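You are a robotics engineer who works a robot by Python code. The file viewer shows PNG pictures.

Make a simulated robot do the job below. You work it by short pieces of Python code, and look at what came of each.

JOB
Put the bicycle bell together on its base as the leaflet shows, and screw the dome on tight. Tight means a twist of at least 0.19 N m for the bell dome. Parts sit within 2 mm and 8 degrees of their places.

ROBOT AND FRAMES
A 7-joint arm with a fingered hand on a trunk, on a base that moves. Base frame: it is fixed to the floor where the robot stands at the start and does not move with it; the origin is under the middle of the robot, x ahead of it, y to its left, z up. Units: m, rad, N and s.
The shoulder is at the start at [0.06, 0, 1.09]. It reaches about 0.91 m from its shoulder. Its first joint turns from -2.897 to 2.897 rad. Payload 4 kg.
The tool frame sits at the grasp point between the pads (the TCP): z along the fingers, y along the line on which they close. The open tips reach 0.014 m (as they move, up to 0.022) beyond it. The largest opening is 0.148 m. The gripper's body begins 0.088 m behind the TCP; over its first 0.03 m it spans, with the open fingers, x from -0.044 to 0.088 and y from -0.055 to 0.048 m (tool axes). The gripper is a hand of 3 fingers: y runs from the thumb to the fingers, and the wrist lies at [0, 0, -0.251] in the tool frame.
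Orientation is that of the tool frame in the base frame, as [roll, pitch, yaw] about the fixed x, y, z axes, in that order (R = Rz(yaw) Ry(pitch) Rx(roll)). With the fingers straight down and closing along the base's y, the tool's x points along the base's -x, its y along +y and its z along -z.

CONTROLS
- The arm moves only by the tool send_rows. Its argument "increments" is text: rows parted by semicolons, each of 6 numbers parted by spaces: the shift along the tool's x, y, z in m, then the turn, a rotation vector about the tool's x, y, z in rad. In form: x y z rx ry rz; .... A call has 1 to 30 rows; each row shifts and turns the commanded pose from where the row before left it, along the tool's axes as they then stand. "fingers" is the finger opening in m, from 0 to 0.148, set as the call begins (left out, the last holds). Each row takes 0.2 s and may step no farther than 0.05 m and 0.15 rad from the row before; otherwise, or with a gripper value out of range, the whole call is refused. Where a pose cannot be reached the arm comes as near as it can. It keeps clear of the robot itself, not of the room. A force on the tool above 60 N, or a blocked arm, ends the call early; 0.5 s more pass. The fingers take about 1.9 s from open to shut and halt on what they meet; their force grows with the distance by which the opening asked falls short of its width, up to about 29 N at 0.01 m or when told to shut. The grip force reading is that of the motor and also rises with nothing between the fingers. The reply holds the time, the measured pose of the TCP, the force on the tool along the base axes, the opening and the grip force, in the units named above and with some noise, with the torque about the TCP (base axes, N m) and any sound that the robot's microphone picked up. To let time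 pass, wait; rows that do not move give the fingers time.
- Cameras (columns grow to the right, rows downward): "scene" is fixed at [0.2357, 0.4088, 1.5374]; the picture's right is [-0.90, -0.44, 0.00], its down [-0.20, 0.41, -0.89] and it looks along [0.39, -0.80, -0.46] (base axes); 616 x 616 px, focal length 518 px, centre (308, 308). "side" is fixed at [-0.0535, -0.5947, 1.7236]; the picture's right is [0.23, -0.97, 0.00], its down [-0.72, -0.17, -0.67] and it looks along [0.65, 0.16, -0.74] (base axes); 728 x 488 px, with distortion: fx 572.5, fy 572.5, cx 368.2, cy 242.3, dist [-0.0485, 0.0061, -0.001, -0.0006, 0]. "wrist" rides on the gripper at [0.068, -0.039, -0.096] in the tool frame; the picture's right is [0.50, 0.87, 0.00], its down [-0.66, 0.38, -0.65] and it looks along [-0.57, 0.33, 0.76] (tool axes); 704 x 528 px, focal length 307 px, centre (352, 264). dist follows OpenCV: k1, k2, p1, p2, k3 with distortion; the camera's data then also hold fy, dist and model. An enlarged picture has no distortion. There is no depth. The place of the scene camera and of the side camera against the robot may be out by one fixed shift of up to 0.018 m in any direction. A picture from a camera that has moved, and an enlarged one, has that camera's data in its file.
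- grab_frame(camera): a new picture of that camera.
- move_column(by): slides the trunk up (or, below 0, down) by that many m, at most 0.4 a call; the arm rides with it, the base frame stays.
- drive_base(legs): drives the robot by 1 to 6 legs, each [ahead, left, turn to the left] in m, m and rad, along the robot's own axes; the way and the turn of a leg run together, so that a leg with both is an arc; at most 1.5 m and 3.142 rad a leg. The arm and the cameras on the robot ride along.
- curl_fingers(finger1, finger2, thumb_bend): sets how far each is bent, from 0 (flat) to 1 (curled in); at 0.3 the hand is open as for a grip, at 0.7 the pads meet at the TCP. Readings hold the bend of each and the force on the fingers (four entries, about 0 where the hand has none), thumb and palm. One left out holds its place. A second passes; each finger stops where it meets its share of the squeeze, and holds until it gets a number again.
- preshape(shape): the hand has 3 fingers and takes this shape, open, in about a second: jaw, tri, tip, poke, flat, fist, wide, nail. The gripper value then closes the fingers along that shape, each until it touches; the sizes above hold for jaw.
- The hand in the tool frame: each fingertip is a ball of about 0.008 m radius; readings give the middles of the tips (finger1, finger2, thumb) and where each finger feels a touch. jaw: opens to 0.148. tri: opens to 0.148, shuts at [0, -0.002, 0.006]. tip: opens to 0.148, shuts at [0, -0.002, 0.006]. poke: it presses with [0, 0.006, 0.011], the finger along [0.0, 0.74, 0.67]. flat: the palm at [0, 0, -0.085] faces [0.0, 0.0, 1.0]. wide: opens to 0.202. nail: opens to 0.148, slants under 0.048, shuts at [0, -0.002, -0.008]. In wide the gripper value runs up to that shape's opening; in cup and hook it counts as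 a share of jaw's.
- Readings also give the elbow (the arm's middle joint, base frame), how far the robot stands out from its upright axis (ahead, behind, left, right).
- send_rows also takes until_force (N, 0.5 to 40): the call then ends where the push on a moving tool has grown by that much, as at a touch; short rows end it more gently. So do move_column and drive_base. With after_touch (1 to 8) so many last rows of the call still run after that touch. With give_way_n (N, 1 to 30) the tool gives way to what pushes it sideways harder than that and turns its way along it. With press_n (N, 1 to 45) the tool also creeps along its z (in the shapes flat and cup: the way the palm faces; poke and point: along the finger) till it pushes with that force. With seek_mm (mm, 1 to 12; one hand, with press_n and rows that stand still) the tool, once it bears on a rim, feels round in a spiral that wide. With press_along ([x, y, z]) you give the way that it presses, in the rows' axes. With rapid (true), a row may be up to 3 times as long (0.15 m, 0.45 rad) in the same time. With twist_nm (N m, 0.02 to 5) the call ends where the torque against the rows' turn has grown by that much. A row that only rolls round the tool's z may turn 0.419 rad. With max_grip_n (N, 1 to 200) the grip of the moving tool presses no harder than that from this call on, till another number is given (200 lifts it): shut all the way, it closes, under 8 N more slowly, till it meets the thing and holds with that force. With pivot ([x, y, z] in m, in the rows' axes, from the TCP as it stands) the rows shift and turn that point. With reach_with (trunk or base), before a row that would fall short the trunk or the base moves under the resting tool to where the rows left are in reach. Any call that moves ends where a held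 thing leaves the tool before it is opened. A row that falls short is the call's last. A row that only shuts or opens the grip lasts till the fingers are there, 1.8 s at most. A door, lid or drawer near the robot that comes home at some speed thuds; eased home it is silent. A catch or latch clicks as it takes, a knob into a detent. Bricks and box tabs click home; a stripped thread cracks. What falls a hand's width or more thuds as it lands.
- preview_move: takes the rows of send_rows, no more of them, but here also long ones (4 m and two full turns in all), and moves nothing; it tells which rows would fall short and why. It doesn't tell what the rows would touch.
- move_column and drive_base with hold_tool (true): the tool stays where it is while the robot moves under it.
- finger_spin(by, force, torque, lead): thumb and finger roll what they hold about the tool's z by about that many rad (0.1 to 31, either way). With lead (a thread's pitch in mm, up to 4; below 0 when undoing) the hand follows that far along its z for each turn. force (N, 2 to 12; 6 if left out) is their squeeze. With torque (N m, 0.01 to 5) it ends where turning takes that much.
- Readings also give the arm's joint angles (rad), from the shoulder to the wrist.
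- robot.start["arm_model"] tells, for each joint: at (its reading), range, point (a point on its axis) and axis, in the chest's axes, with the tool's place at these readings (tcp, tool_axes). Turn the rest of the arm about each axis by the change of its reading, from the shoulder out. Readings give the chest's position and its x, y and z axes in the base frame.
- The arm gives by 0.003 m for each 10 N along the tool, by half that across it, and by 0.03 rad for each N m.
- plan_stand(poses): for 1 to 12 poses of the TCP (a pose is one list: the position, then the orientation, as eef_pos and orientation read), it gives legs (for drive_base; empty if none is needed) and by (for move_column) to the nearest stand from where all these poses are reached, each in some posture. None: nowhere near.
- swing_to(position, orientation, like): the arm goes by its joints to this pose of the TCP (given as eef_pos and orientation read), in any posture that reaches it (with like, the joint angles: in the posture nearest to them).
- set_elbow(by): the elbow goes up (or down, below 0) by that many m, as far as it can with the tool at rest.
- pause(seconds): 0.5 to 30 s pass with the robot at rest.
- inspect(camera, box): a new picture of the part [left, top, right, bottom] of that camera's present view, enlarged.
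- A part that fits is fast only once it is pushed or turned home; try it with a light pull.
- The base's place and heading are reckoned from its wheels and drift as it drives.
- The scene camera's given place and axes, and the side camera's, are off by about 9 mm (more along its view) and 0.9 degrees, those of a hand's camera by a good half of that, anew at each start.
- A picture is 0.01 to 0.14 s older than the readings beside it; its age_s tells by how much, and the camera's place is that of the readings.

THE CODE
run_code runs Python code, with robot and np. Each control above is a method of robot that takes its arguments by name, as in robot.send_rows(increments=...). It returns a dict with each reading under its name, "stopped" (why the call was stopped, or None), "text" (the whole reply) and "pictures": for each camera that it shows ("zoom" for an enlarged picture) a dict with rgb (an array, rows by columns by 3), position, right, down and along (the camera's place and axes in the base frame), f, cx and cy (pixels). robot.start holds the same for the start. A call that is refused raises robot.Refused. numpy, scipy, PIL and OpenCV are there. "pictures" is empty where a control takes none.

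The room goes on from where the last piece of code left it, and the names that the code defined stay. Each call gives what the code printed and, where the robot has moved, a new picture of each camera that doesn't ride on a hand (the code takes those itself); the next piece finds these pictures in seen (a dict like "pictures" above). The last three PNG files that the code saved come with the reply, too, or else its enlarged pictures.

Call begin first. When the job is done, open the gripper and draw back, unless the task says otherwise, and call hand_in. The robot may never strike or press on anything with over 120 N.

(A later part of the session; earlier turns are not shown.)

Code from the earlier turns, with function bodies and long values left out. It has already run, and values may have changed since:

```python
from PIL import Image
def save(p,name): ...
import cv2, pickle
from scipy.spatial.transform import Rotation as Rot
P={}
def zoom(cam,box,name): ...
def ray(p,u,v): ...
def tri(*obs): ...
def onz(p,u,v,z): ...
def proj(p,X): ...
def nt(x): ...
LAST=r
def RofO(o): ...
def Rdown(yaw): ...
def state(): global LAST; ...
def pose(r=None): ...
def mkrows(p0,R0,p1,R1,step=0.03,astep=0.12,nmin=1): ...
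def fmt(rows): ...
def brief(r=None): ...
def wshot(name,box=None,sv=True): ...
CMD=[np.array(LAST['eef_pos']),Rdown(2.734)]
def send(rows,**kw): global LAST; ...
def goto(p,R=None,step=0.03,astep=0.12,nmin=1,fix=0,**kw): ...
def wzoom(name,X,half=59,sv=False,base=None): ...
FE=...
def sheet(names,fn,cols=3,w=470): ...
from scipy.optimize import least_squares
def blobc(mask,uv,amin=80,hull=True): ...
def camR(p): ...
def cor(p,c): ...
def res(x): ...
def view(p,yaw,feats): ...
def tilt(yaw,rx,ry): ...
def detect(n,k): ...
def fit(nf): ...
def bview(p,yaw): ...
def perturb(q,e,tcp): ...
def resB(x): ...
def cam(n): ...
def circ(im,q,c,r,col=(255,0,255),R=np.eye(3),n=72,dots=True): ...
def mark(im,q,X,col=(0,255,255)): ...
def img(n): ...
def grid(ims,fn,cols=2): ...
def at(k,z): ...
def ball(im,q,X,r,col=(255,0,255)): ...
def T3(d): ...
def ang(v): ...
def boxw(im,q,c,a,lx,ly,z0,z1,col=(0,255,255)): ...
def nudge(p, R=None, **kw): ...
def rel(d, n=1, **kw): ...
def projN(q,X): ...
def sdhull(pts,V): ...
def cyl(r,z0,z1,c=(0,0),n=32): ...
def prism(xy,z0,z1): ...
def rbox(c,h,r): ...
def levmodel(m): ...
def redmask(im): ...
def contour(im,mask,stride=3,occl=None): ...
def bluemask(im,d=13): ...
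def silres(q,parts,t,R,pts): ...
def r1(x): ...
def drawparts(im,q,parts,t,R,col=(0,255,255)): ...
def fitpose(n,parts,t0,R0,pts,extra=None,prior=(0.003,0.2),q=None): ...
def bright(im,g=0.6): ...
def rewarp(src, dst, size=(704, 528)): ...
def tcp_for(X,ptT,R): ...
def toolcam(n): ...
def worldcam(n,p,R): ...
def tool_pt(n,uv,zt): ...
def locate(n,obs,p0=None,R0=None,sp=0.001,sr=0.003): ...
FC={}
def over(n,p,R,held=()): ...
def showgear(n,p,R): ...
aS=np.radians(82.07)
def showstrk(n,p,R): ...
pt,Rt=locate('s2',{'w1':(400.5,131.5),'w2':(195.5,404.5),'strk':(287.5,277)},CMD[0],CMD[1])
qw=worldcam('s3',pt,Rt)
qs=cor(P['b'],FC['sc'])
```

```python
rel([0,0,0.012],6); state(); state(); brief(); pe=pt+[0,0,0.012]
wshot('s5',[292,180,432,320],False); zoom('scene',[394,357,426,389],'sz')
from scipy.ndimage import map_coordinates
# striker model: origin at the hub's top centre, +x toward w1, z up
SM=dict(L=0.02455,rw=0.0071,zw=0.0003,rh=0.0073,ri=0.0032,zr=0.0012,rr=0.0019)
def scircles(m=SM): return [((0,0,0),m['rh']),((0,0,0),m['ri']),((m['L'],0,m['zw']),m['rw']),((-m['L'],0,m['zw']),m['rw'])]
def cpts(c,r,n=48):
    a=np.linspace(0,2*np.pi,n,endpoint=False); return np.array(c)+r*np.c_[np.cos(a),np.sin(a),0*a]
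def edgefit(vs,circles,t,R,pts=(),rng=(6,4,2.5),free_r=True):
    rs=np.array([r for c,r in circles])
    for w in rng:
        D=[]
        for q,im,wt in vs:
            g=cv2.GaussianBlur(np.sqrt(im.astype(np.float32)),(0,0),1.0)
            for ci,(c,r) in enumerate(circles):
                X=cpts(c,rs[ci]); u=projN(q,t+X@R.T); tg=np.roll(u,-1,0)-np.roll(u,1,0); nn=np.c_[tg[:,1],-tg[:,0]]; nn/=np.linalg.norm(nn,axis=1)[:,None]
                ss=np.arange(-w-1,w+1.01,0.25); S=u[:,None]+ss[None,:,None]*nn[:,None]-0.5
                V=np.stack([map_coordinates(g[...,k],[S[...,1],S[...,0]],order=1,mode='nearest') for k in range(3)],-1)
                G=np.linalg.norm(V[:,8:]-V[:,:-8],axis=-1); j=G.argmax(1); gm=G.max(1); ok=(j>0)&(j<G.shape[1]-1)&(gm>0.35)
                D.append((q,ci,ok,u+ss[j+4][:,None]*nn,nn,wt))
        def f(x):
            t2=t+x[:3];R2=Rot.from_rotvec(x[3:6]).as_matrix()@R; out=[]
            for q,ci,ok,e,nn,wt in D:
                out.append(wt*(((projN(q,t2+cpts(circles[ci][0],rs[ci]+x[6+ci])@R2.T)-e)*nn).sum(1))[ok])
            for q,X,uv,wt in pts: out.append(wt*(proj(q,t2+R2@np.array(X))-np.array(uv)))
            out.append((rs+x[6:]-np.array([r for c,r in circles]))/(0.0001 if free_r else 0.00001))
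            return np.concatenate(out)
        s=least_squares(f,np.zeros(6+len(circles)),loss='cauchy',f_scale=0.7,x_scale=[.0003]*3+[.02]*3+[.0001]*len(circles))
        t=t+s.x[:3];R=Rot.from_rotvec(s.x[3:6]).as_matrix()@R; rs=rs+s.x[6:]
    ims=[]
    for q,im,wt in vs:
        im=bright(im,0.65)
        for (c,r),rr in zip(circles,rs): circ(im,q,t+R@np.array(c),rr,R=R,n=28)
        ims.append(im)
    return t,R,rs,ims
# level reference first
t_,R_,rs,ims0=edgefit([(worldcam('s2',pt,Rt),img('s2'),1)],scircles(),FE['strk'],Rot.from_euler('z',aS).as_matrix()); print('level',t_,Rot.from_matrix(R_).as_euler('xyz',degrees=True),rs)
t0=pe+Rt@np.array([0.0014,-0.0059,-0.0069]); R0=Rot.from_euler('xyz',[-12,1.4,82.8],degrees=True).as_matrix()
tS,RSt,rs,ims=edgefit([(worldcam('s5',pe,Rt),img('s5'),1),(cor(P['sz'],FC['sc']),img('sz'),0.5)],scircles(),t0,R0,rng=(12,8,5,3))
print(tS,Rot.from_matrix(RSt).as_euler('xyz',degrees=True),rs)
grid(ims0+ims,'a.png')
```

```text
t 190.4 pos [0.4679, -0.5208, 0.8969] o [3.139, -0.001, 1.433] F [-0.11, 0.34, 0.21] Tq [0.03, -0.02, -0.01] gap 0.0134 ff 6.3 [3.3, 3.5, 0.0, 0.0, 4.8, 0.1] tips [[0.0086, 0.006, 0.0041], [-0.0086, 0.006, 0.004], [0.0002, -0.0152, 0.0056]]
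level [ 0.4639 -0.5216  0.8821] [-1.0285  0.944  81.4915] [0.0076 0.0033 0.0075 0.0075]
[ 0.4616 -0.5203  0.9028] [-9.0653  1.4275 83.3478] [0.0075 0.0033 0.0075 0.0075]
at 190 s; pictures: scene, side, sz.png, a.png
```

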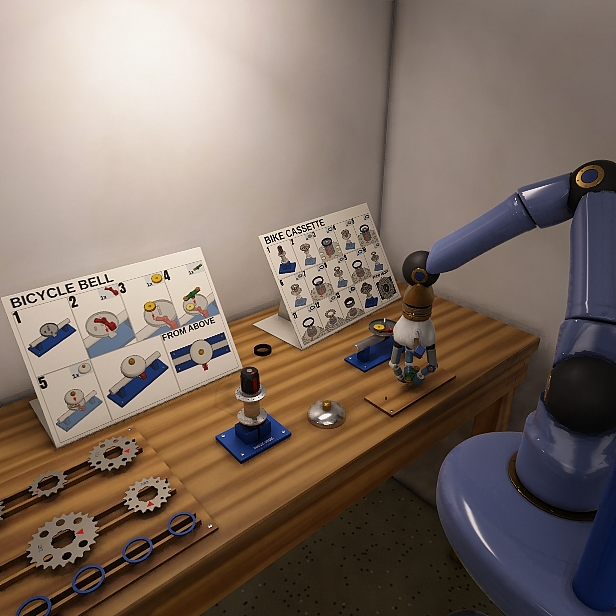

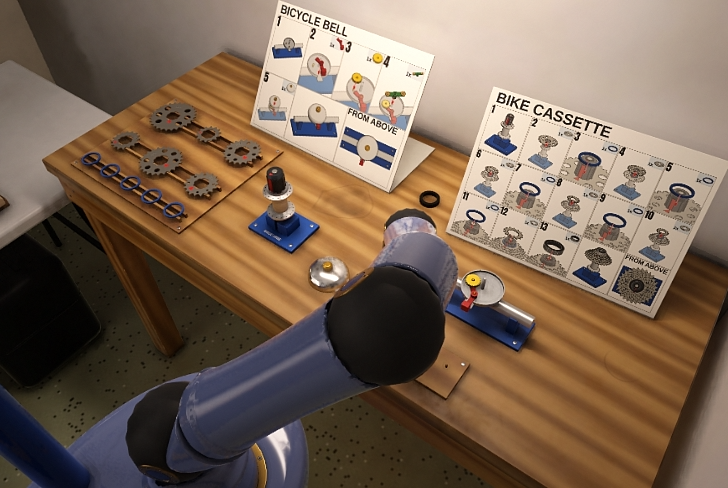

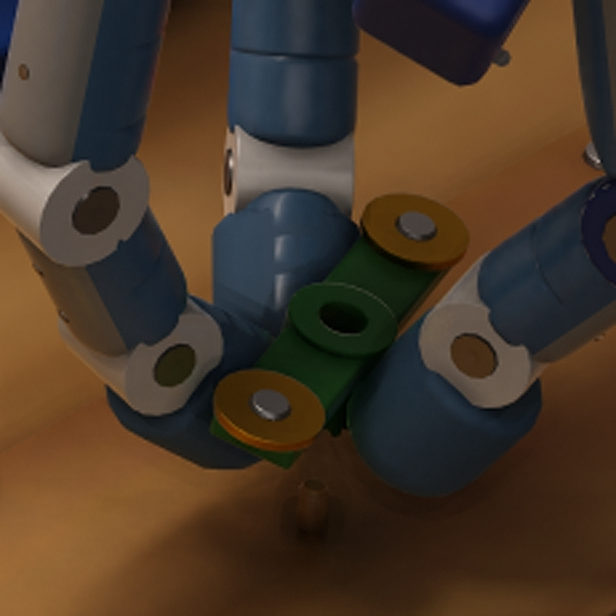

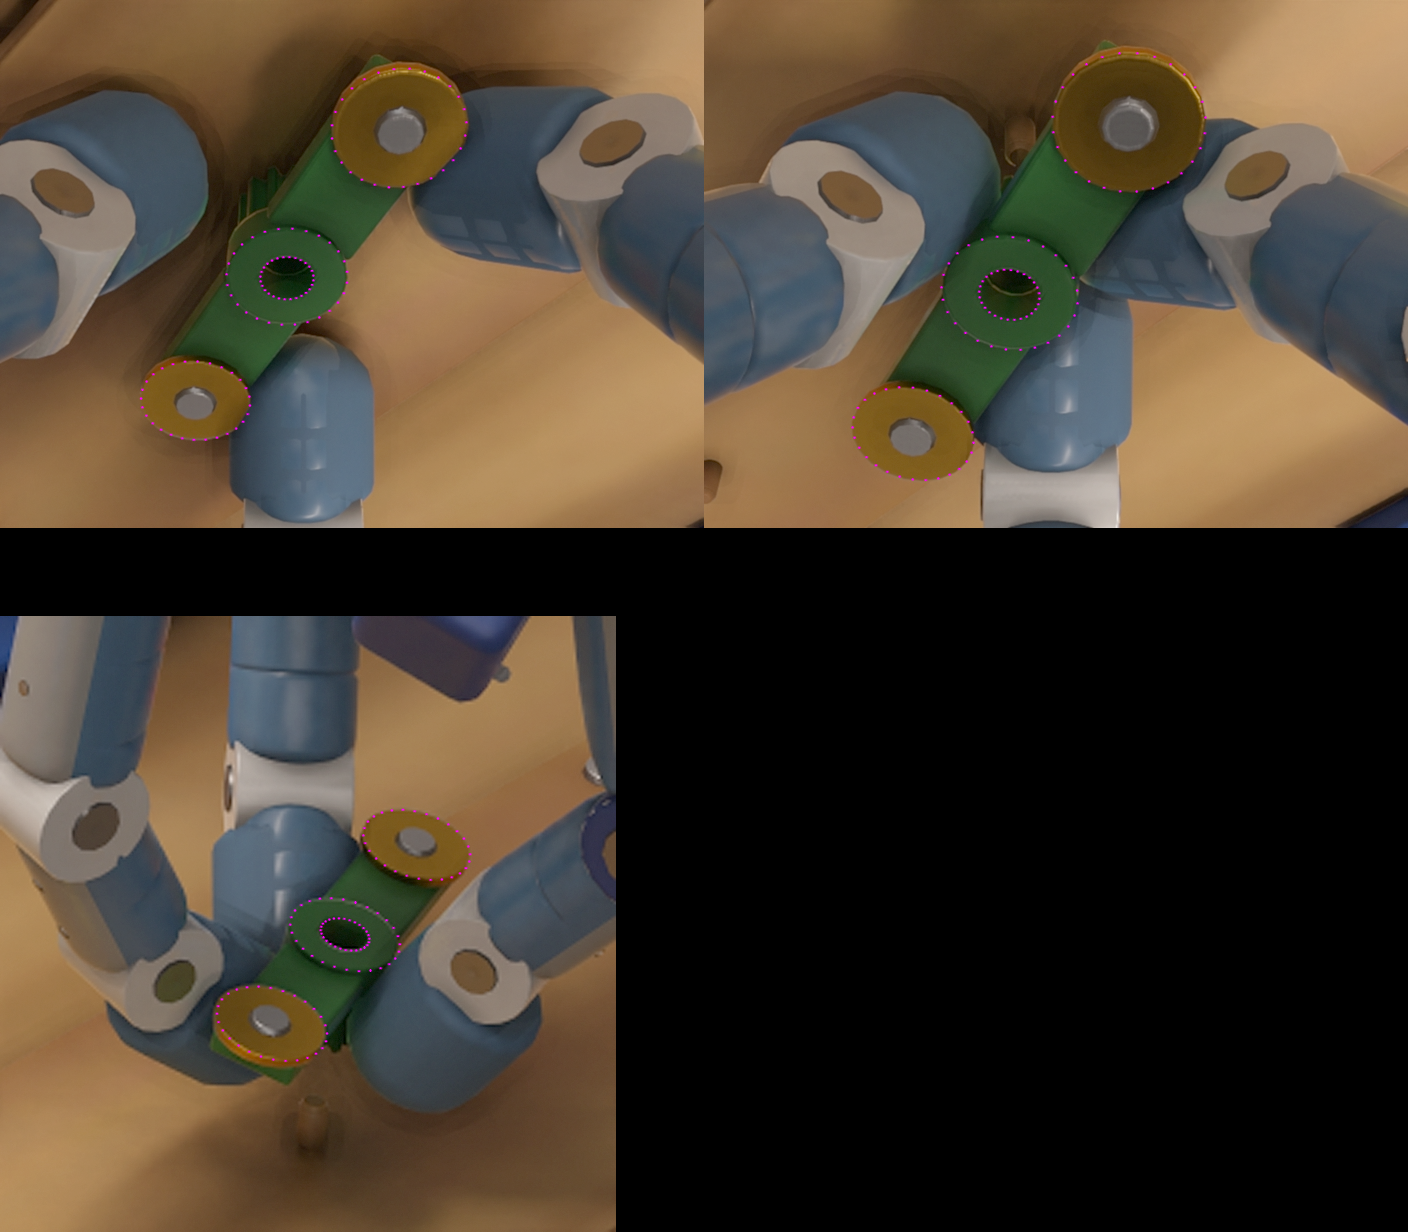

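```python
SM.update(rw=0.0075,rh=0.0075,ri=0.0033,L=0.0247)
RSt=Rot.from_euler('xyz',[-10,1.4,83.3],degrees=True).as_matrix()
R_st=CMD[1].T@RSt; t_st=Rt.T@(tS-pe); print(t_st)
Rtar=Rot.from_euler('z',67.2,degrees=True).as_matrix()
RH=Rtar@R_st.T; print(Rot.from_matrix(RH).as_euler('xyz'))
HS=0.0154
tg=tcp_for(FE['post']+[0,0,HS+0.016],t_st,RH); print(tg)
goto(np.r_[CMD[0][:2],0.995],step=0.008)
wshot('s6',[292,180,432,320],False)
goto(np.r_[tg[:2],0.995],RH,step=0.008,astep=0.03); goto(tg,RH,step=0.004); state(); brief()
wshot('r0',[232,110,492,330],False); Image.fromarray(cv2.resize(over('r0',CMD[0],CMD[1],[(t_st,0.0033)]),None,fx=2,fy=2,interpolation=cv2.INTER_CUBIC)).save('a.png')
zoom('scene',[362,292,412,342],'b')
```

```text
[ 0.0005 -0.0054 -0.006 ]
[-2.9665 -0.0203  1.1475]
[ 0.5737 -0.6428  0.9824]
t 199.6 pos [0.5732, -0.6417, 0.9824] o [-2.964, -0.018, 1.148] F [0.01, -0.13, -0.33] Tq [0.0, -0.01, -0.01] gap 0.0139 ff 5.7 [3.2, 3.8, 0.0, 0.0, 5.3, 0.1] tips [[0.0086, 0.006, 0.0041], [-0.0086, 0.006, 0.004], [-0.0002, -0.0145, 0.0045]]
at 200 s; pictures: scene, side, a.png, b.png
```

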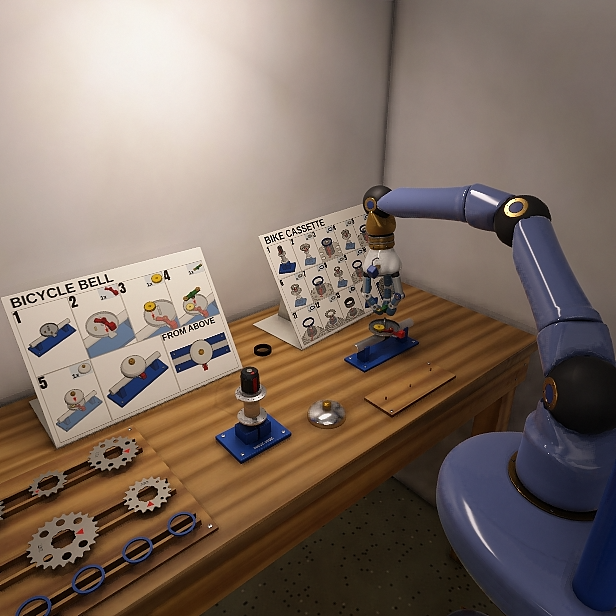

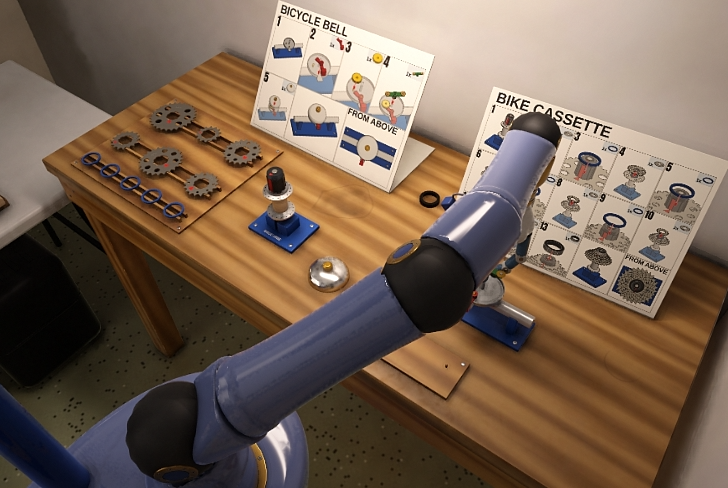

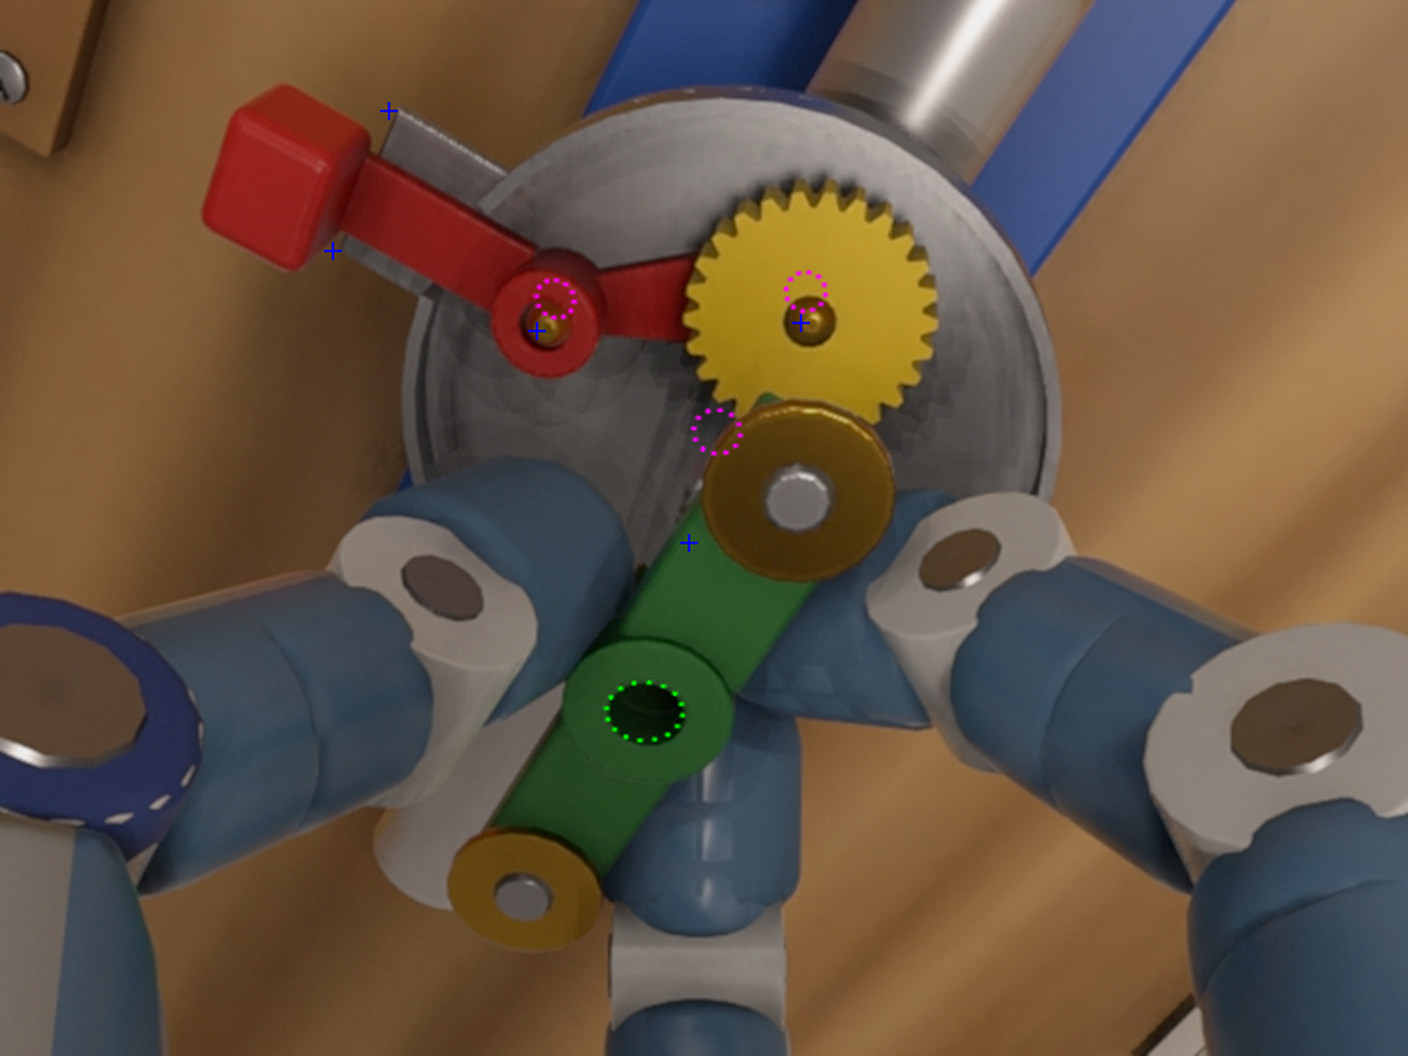

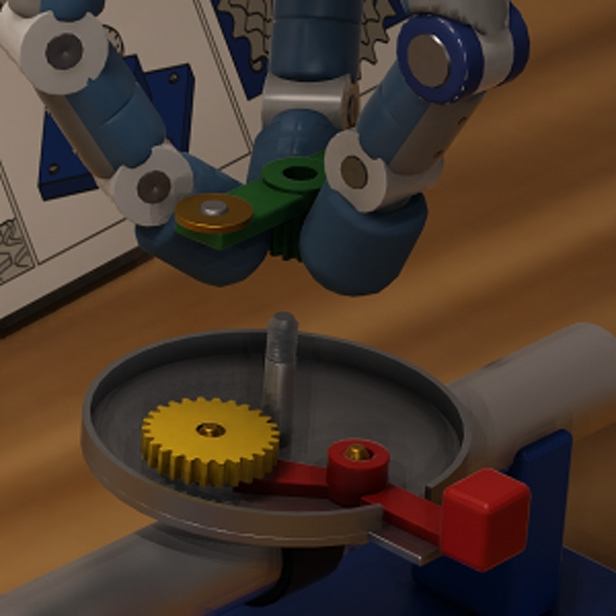

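```python
pt,Rt=locate('r0',{'pinG':(405.5,161.5),'pinL':(273,165.5),'tabB':(199.5,54.5)},CMD[0],CMD[1])
wshot('r1',[292,180,432,320],False); zoom('scene',[368,294,402,328],'sz')
qs=cor(P['sz'],FC['sc']); print('post in scene',proj(qs,FE['post']))
def sfit(wn,sn,pt,Rt):
    t0=pt+Rt@t_st; R0=Rt@R_st
    t,R,rs,ims=edgefit([(worldcam(wn,pt,Rt),img(wn),1),(cor(P[sn],FC['sc']),img(sn),0.5)],scircles(),t0,R0,rng=(10,6,4,3))
    print('top',t-FE['post'],'bottom',t-R[:,2]*HS-FE['post'],Rot.from_matrix(R).as_euler('xyz',degrees=True),rs,'in tool',Rt.T@(t-pt))
    q=cor(P[sn],FC['sc']); circ(ims[1],q,t-R[:,2]*HS,0.006,(0,255,255),R,n=20); circ(ims[1],q,FE['post'],0.0021,(0,255,0),n=12)
    return t,R,ims
tS,RSt,ims=sfit('r1','sz',pt,Rt)
grid(ims,'a.png')
```

```text
locate r0 dp [-1.04 -0.28 -0.07] dr [-0.3  0.8  1.3] res [-0.  -0.1  0.2 -0.5 -0.3  0.5]
post in scene [308.8902 415.886 ]
top [-0.0009 -0.0006  0.0314] bottom [-0.0015 -0.0003  0.016 ] [ 2.6365 -0.2231 67.3451] [0.0076 0.0033 0.0075 0.0075] in tool [ 0.0003 -0.0051 -0.0061]
at 200 s; pictures: sz.png, a.png
```

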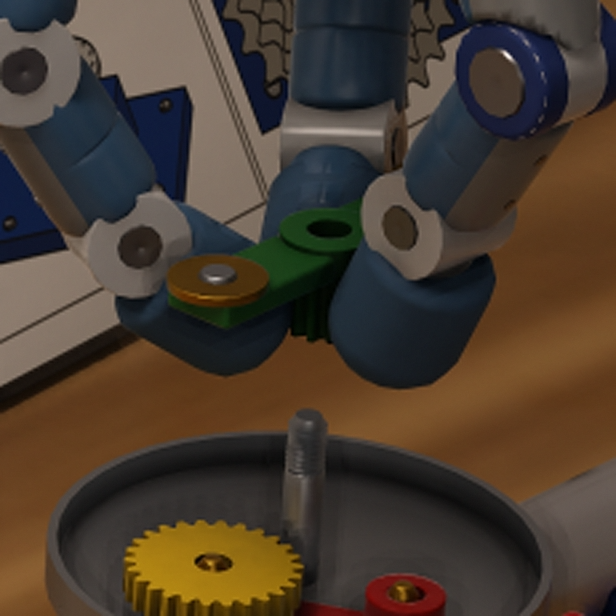

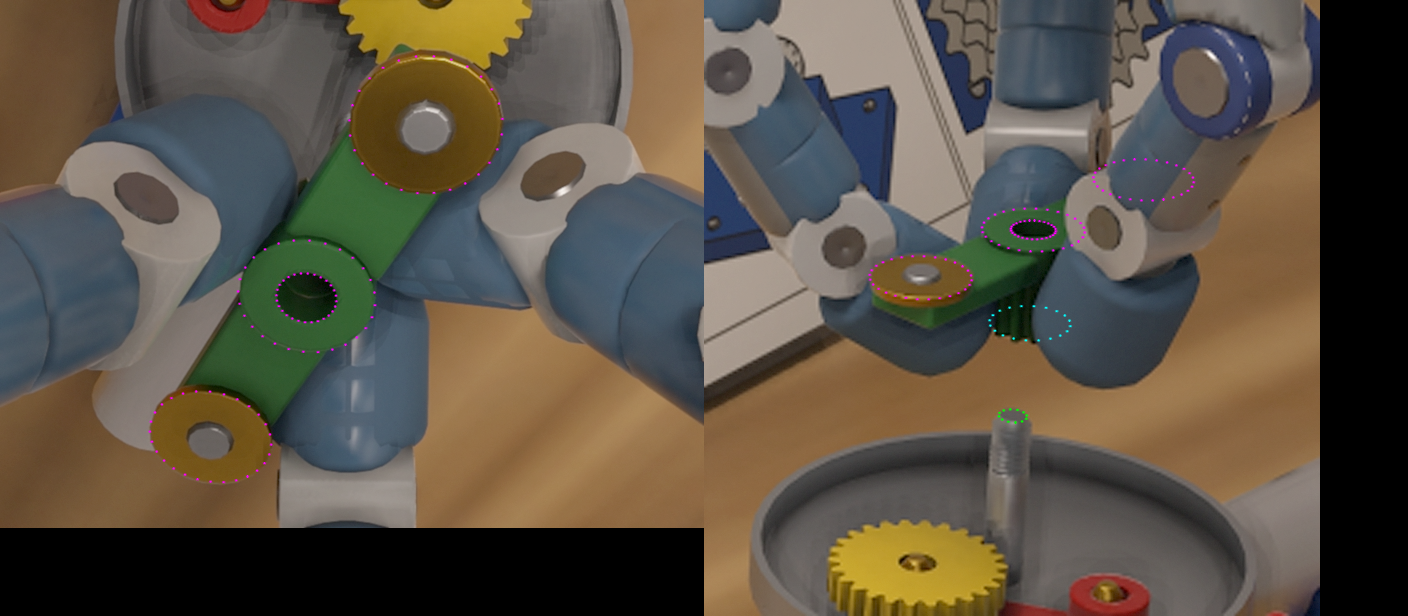

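```python
ax=np.array([np.cos(np.radians(67.2)),np.sin(np.radians(67.2)),0]); dR=Rot.from_rotvec(-np.radians(2)*ax).as_matrix()
top=tS; newtop=FE['post']+[0,0,HS+0.003]
pe=newtop+dR@(pt-top); Re=dR@Rt
goto(CMD[0]+(pe-pt)*[1,1,0],dR@CMD[1],nmin=2); rel([0,0,(pe-pt)[2]],7,until_force=2.5); state(); brief()
wshot('r2',[242,130,462,330],False); Image.fromarray(cv2.resize(over('r2',pe,Re),None,fx=2,fy=2,interpolation=cv2.INTER_CUBIC)).save('a.png')
wshot('r3',[292,180,432,320],False); zoom('scene',[368,298,402,332],'sz')
```

```text
t 202.5 pos [0.5749, -0.6431, 0.9708] o [-3.003, -0.023, 1.148] F [-0.32, 0.08, 0.09] Tq [-0.03, 0.01, -0.02] gap 0.0143 ff 4.7 [2.2, 2.2, 0.0, 0.1, 3.8, 0.0] tips [[0.0088, 0.0059, 0.0038], [-0.0085, 0.0059, 0.0041], [-0.0002, -0.0145, 0.0045]]
at 203 s; pictures: scene, side, a.png, sz.png
```

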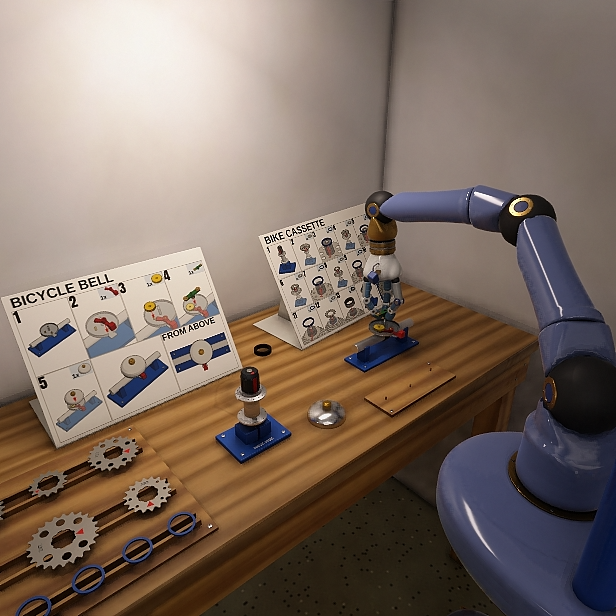

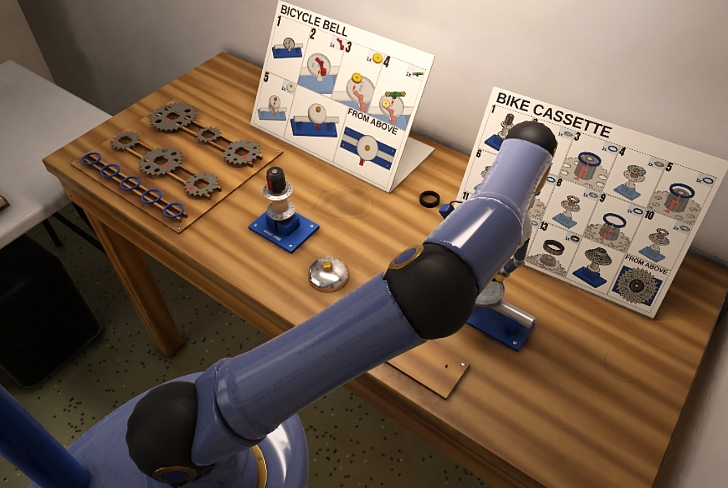

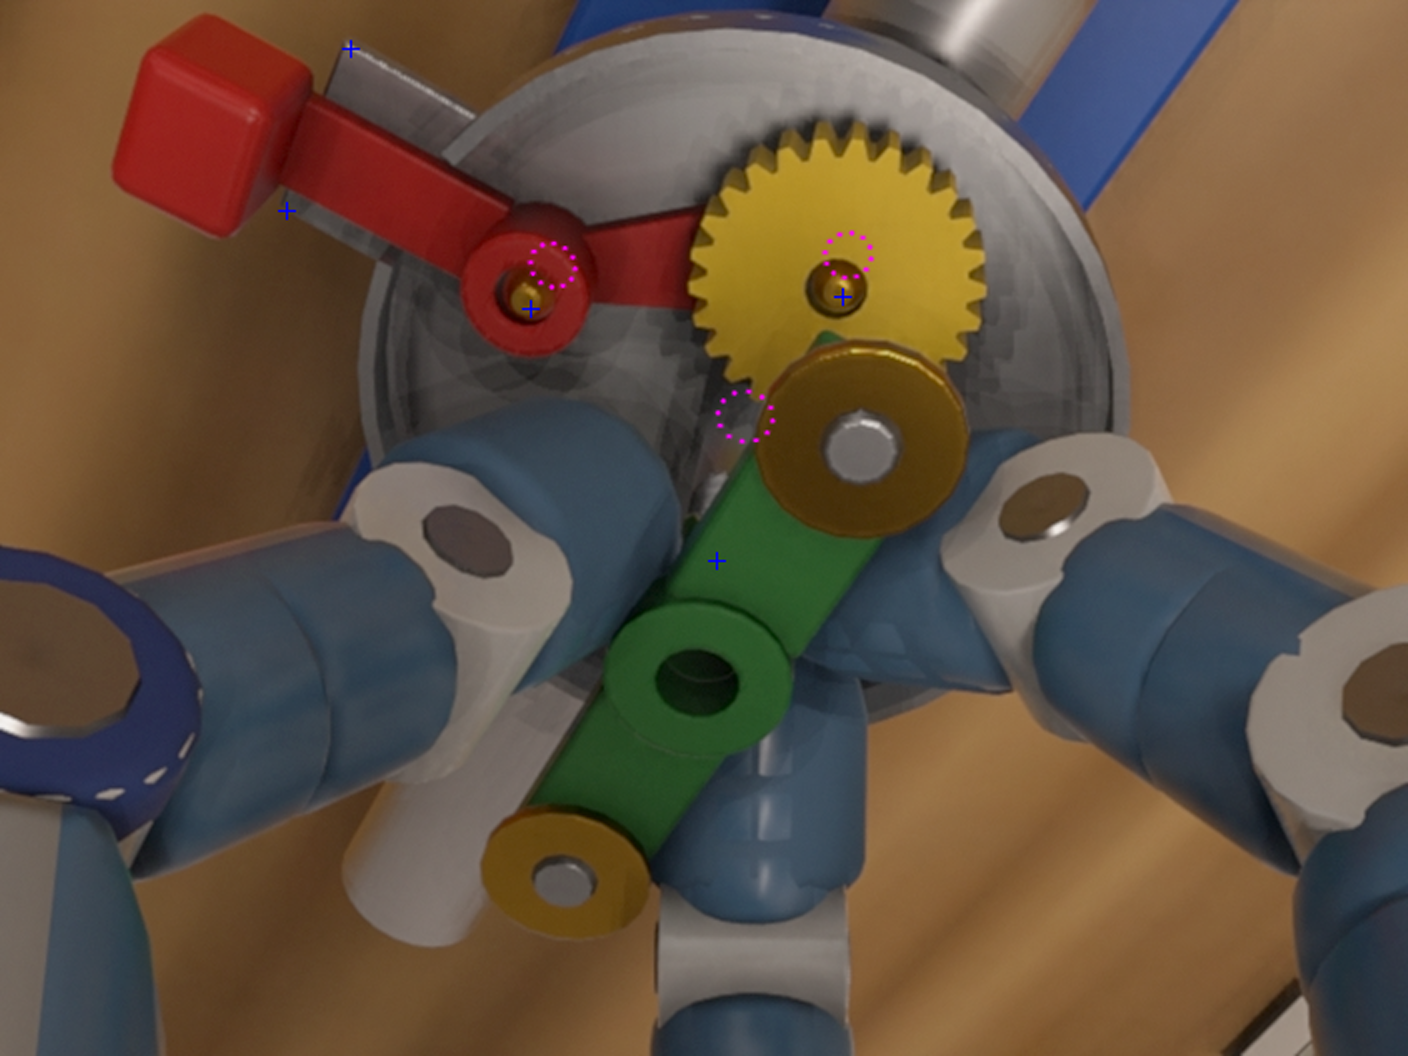

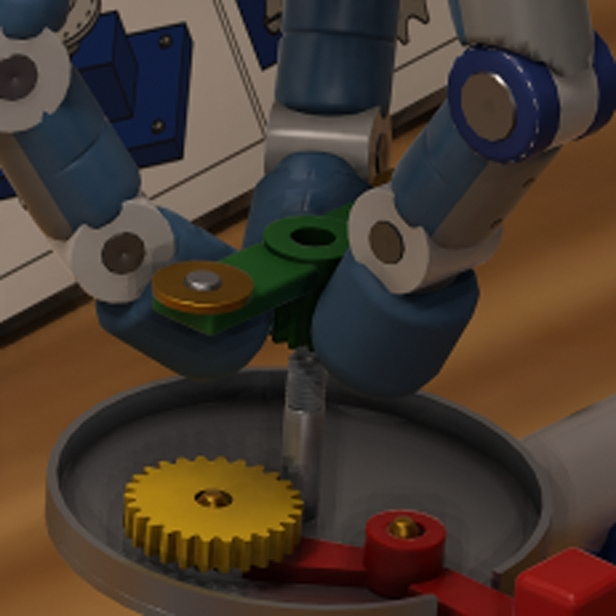

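```python
pt,Rt=locate('r2',{'pinG':(419.5,144),'pinL':(263.5,150),'tabB':(174,20.5)},pe,Re)
tS,RSt,ims=sfit('r3','sz',pt,Rt)
grid([cv2.resize(i,None,fx=1.2,fy=1.2) for i in ims],'a.png')
```

```text
locate r2 dp [ 0.53 -0.42  0.82] dr [ 0.3  0.4 -0.2] res [ 0.1  0.4  0.5 -0.2 -0.5 -0.1]
top [ 0.0009 -0.0009  0.0189] bottom [ 0.0006 -0.0005  0.0035] [ 1.4623 -0.8934 67.7619] [0.0076 0.0033 0.0075 0.0075] in tool [ 0.     -0.0046 -0.0058]
at 203 s; pictures: a.png
```

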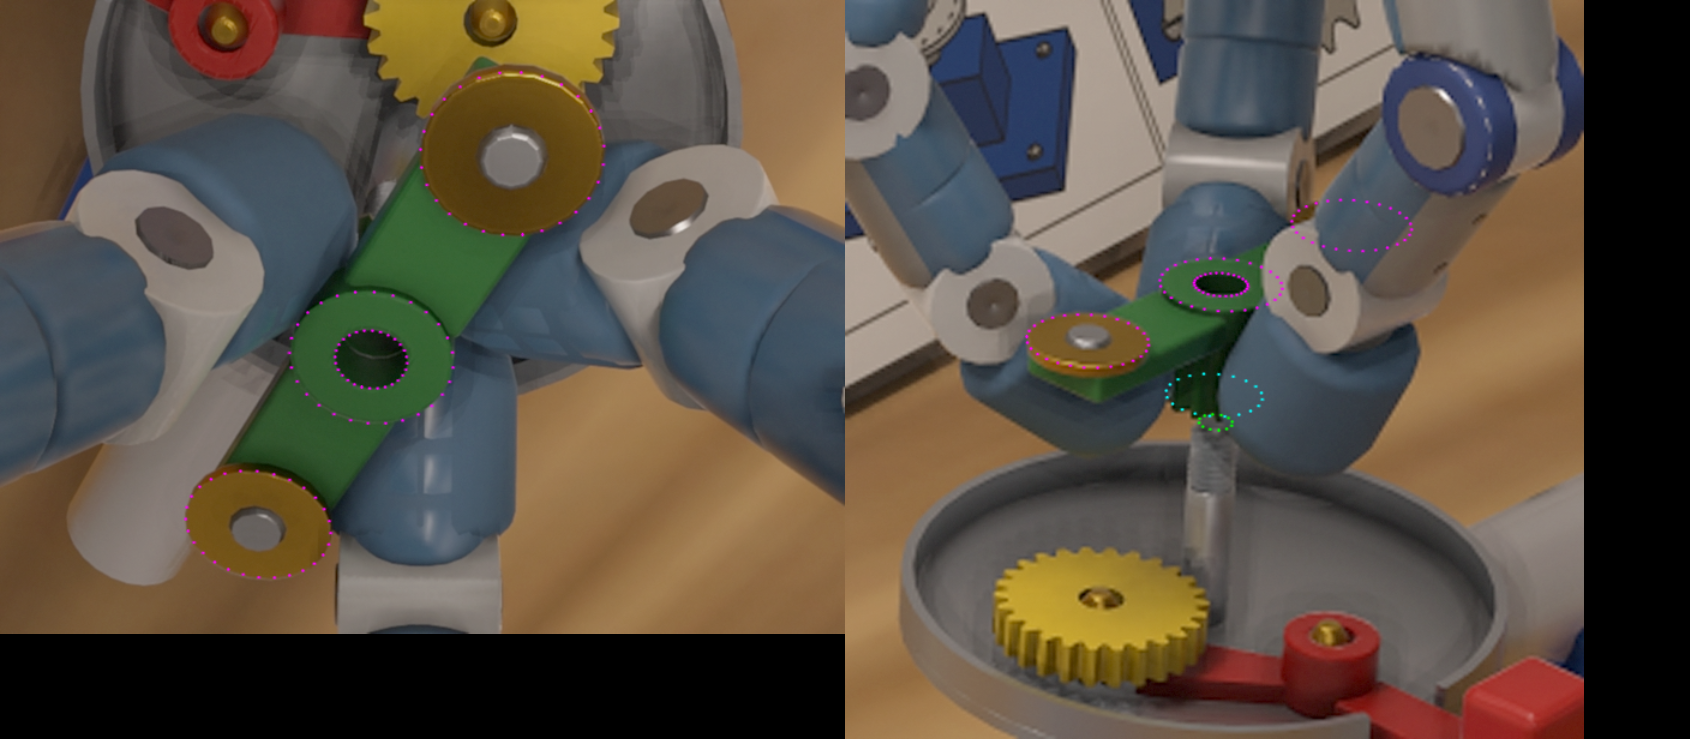

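```python
rel([-0.0006,0.00055,0]); rel([0,0,-0.006],10,until_force=2); state(); brief()
wshot('r4',[292,180,432,320],False); zoom('scene',[368,298,402,332],'sz')
a,b=bright(img('r3'),0.7),bright(img('r4'),0.7)
for im in (a,b): cv2.drawMarker(im,(310,299),(255,0,255),cv2.MARKER_CROSS,11,1)
grid([a,b],'a.png')
```

```text
t 206.0 pos [0.5738, -0.6407, 0.9634] o [-3.003, -0.023, 1.148] F [0.07, 0.09, -0.09] Tq [0.02, 0.02, 0.03] gap 0.0146 ff 5.4 [3.0, 3.4, 0.0, 0.1, 5.1, 0.0] tips [[0.009, 0.0058, 0.0042], [-0.0088, 0.0063, 0.0038], [-0.0002, -0.0145, 0.0045]]
at 206 s; pictures: scene, side, sz.png, a.png
```

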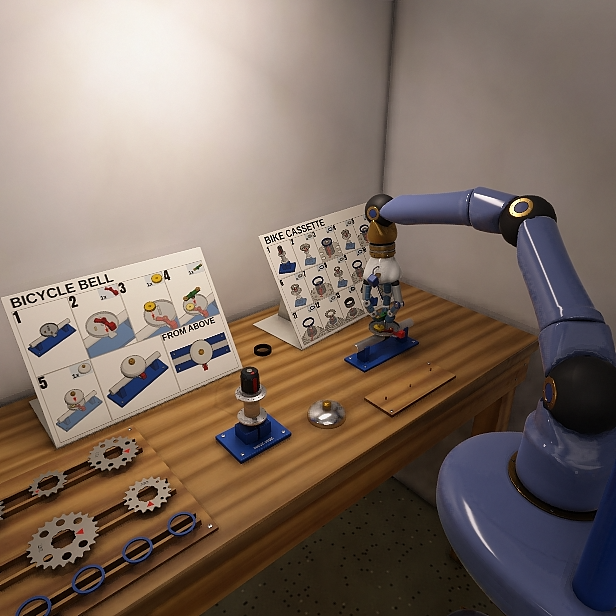

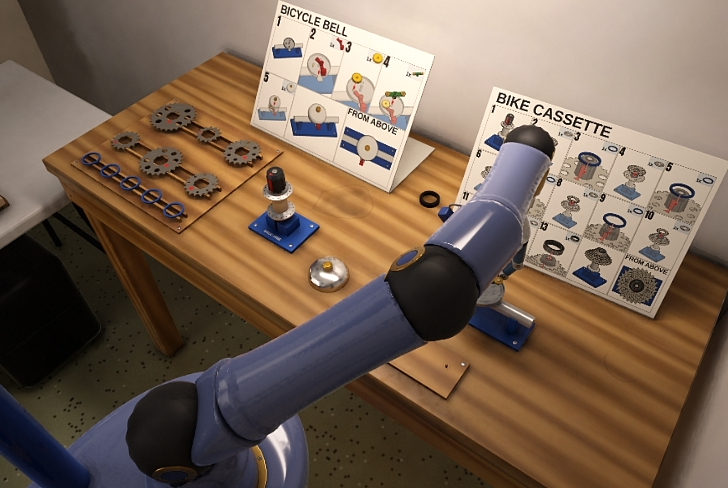

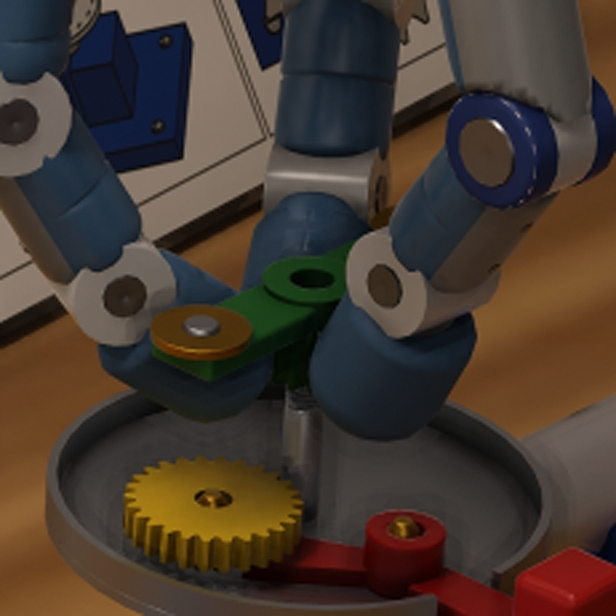

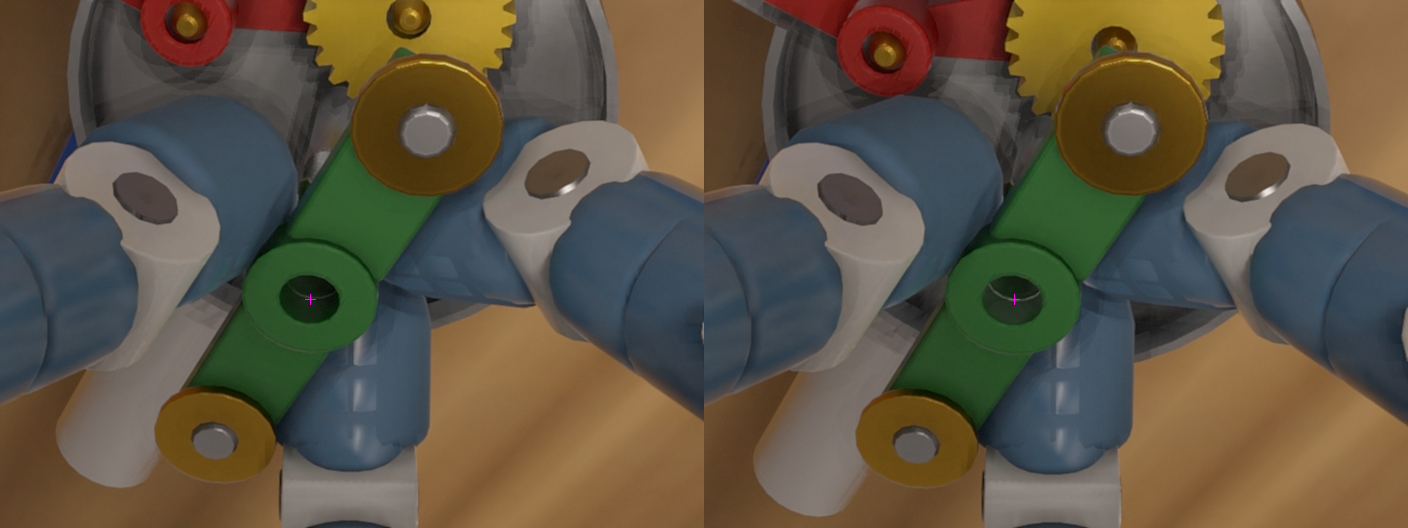

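```python
rel([0,0,-0.012],20,until_force=1.8); state(); brief(); print(LAST.get('touch'))
wshot('r5',[292,180,432,320],False); zoom('scene',[366,302,404,340],'sz')
b=bright(img('r5'),0.7); cv2.drawMarker(b,(310,299),(255,0,255),cv2.MARKER_CROSS,11,1); grid([b],'a.png',1)
```

```text
STOPPED: stopped in row 20: the force on the tool changed by as much as was asked; the commanded pose now lies on the row's line, as far along as the tool got
t 211.2 pos [0.5744, -0.642, 0.9532] o [-3.003, -0.023, 1.148] F [-0.03, -0.04, 1.25] Tq [0.01, -0.02, 0.04] gap 0.0134 ff 6.1 [4.6, 3.5, 0.0, 0.0, 4.9, 0.0] tips [[0.0072, 0.0047, 0.0035], [-0.0077, 0.0059, 0.0035], [-0.0002, -0.0145, 0.0045]]
[[0.0055, 0.0011, 0.0062], [-0.0067, 0.0017, 0.0033], [-0.0008, -0.0099, 0.0037]]
at 211 s; pictures: scene, side, sz.png, a.png
```

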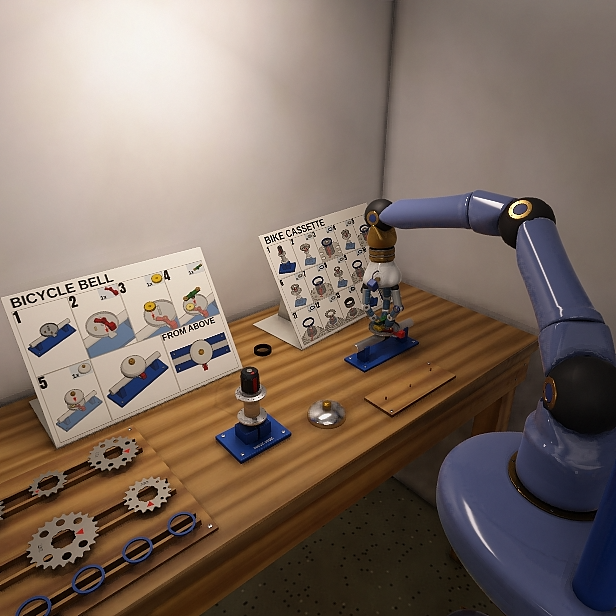

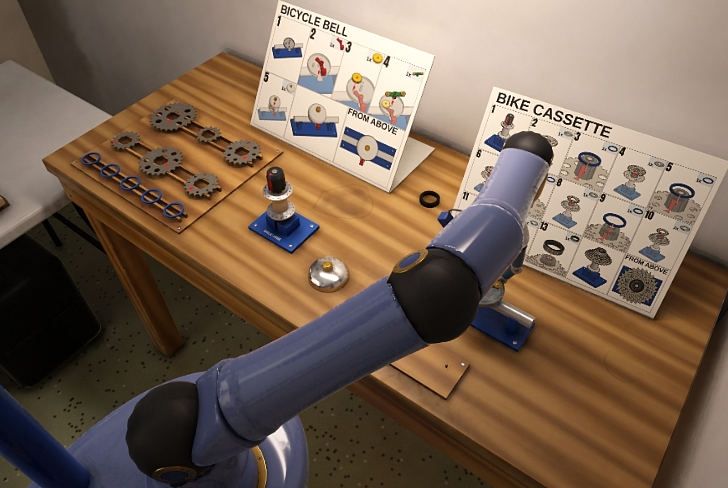

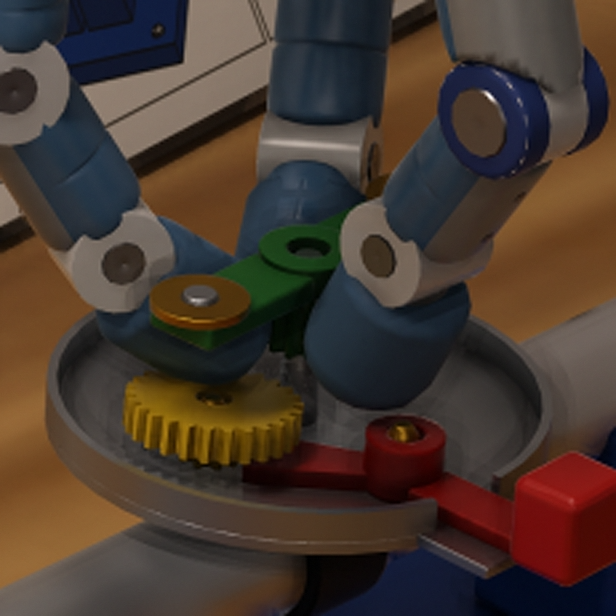

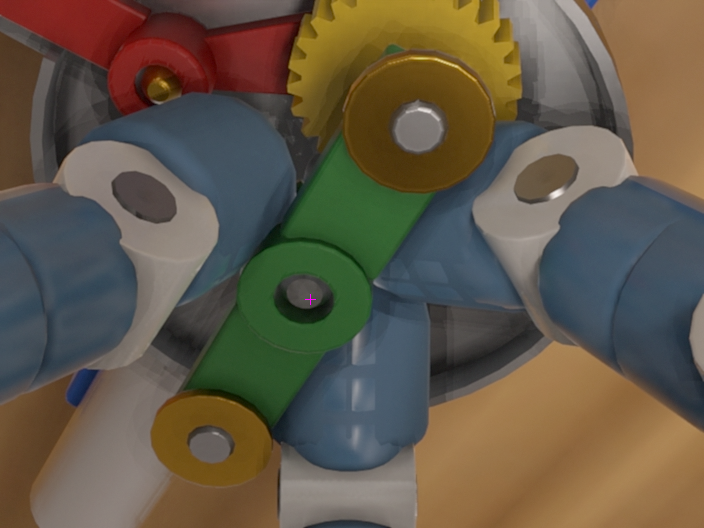

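```python
rel([0,0,0.003],2); ims=[]
for i,g in enumerate([0.020,0.026,0.032,0.040]):
    send('0 0 0 0 0 0',fingers=g); state(); brief()
    wshot('r6%d'%i,[272,150,452,320],False); ims.append(bright(img('r6%d'%i),0.7))
grid(ims,'a.png'); zoom('scene',[362,302,408,348],'sz')
```

```text
t 213.9 pos [0.575, -0.6404, 0.9552] o [-3.003, -0.023, 1.148] F [-0.21, 0.4, -0.03] Tq [-0.02, 0.03, -0.02] gap 0.0186 ff 0.0 [0.1, 0.0, 0.1, 0.1, 0.1, 0.0] tips [[0.0158, 0.0089, 0.0063], [-0.0151, 0.0082, 0.0055], [0.0, -0.0185, 0.0061]]
t 215.1 pos [0.575, -0.6404, 0.9552] o [-3.003, -0.023, 1.148] F [-0.19, -0.24, 0.24] Tq [0.01, 0.02, 0.01] gap 0.027 ff 0.0 [0.0, 0.0, 0.0, 0.0, 0.1, 0.1] tips [[0.0184, 0.01, 0.006], [-0.0171, 0.0104, 0.0057], [0.0, -0.0211, 0.0052]]
t 216.1 pos [0.575, -0.6404, 0.9552] o [-3.003, -0.023, 1.148] F [-0.18, -0.07, -0.09] Tq [0.01, -0.01, 0.02] gap 0.0328 ff 0.0 [0.0, 0.0, 0.0, 0.0, 0.0, 0.1] tips [[0.021, 0.0118, 0.0059], [-0.0211, 0.0124, 0.0061], [0.0, -0.0239, 0.0054]]
t 217.2 pos [0.575, -0.6404, 0.9552] o [-3.003, -0.023, 1.148] F [0.06, 0.04, -0.3] Tq [0.02, 0.0, -0.01] gap 0.0406 ff 0.1 [0.1, 0.0, 0.0, 0.0, 0.1, 0.0] tips [[0.0241, 0.014, 0.006], [-0.0242, 0.014, 0.0063], [0.0007, -0.0277, 0.0061]]
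at 217 s; pictures: scene, side, a.png, sz.png
```

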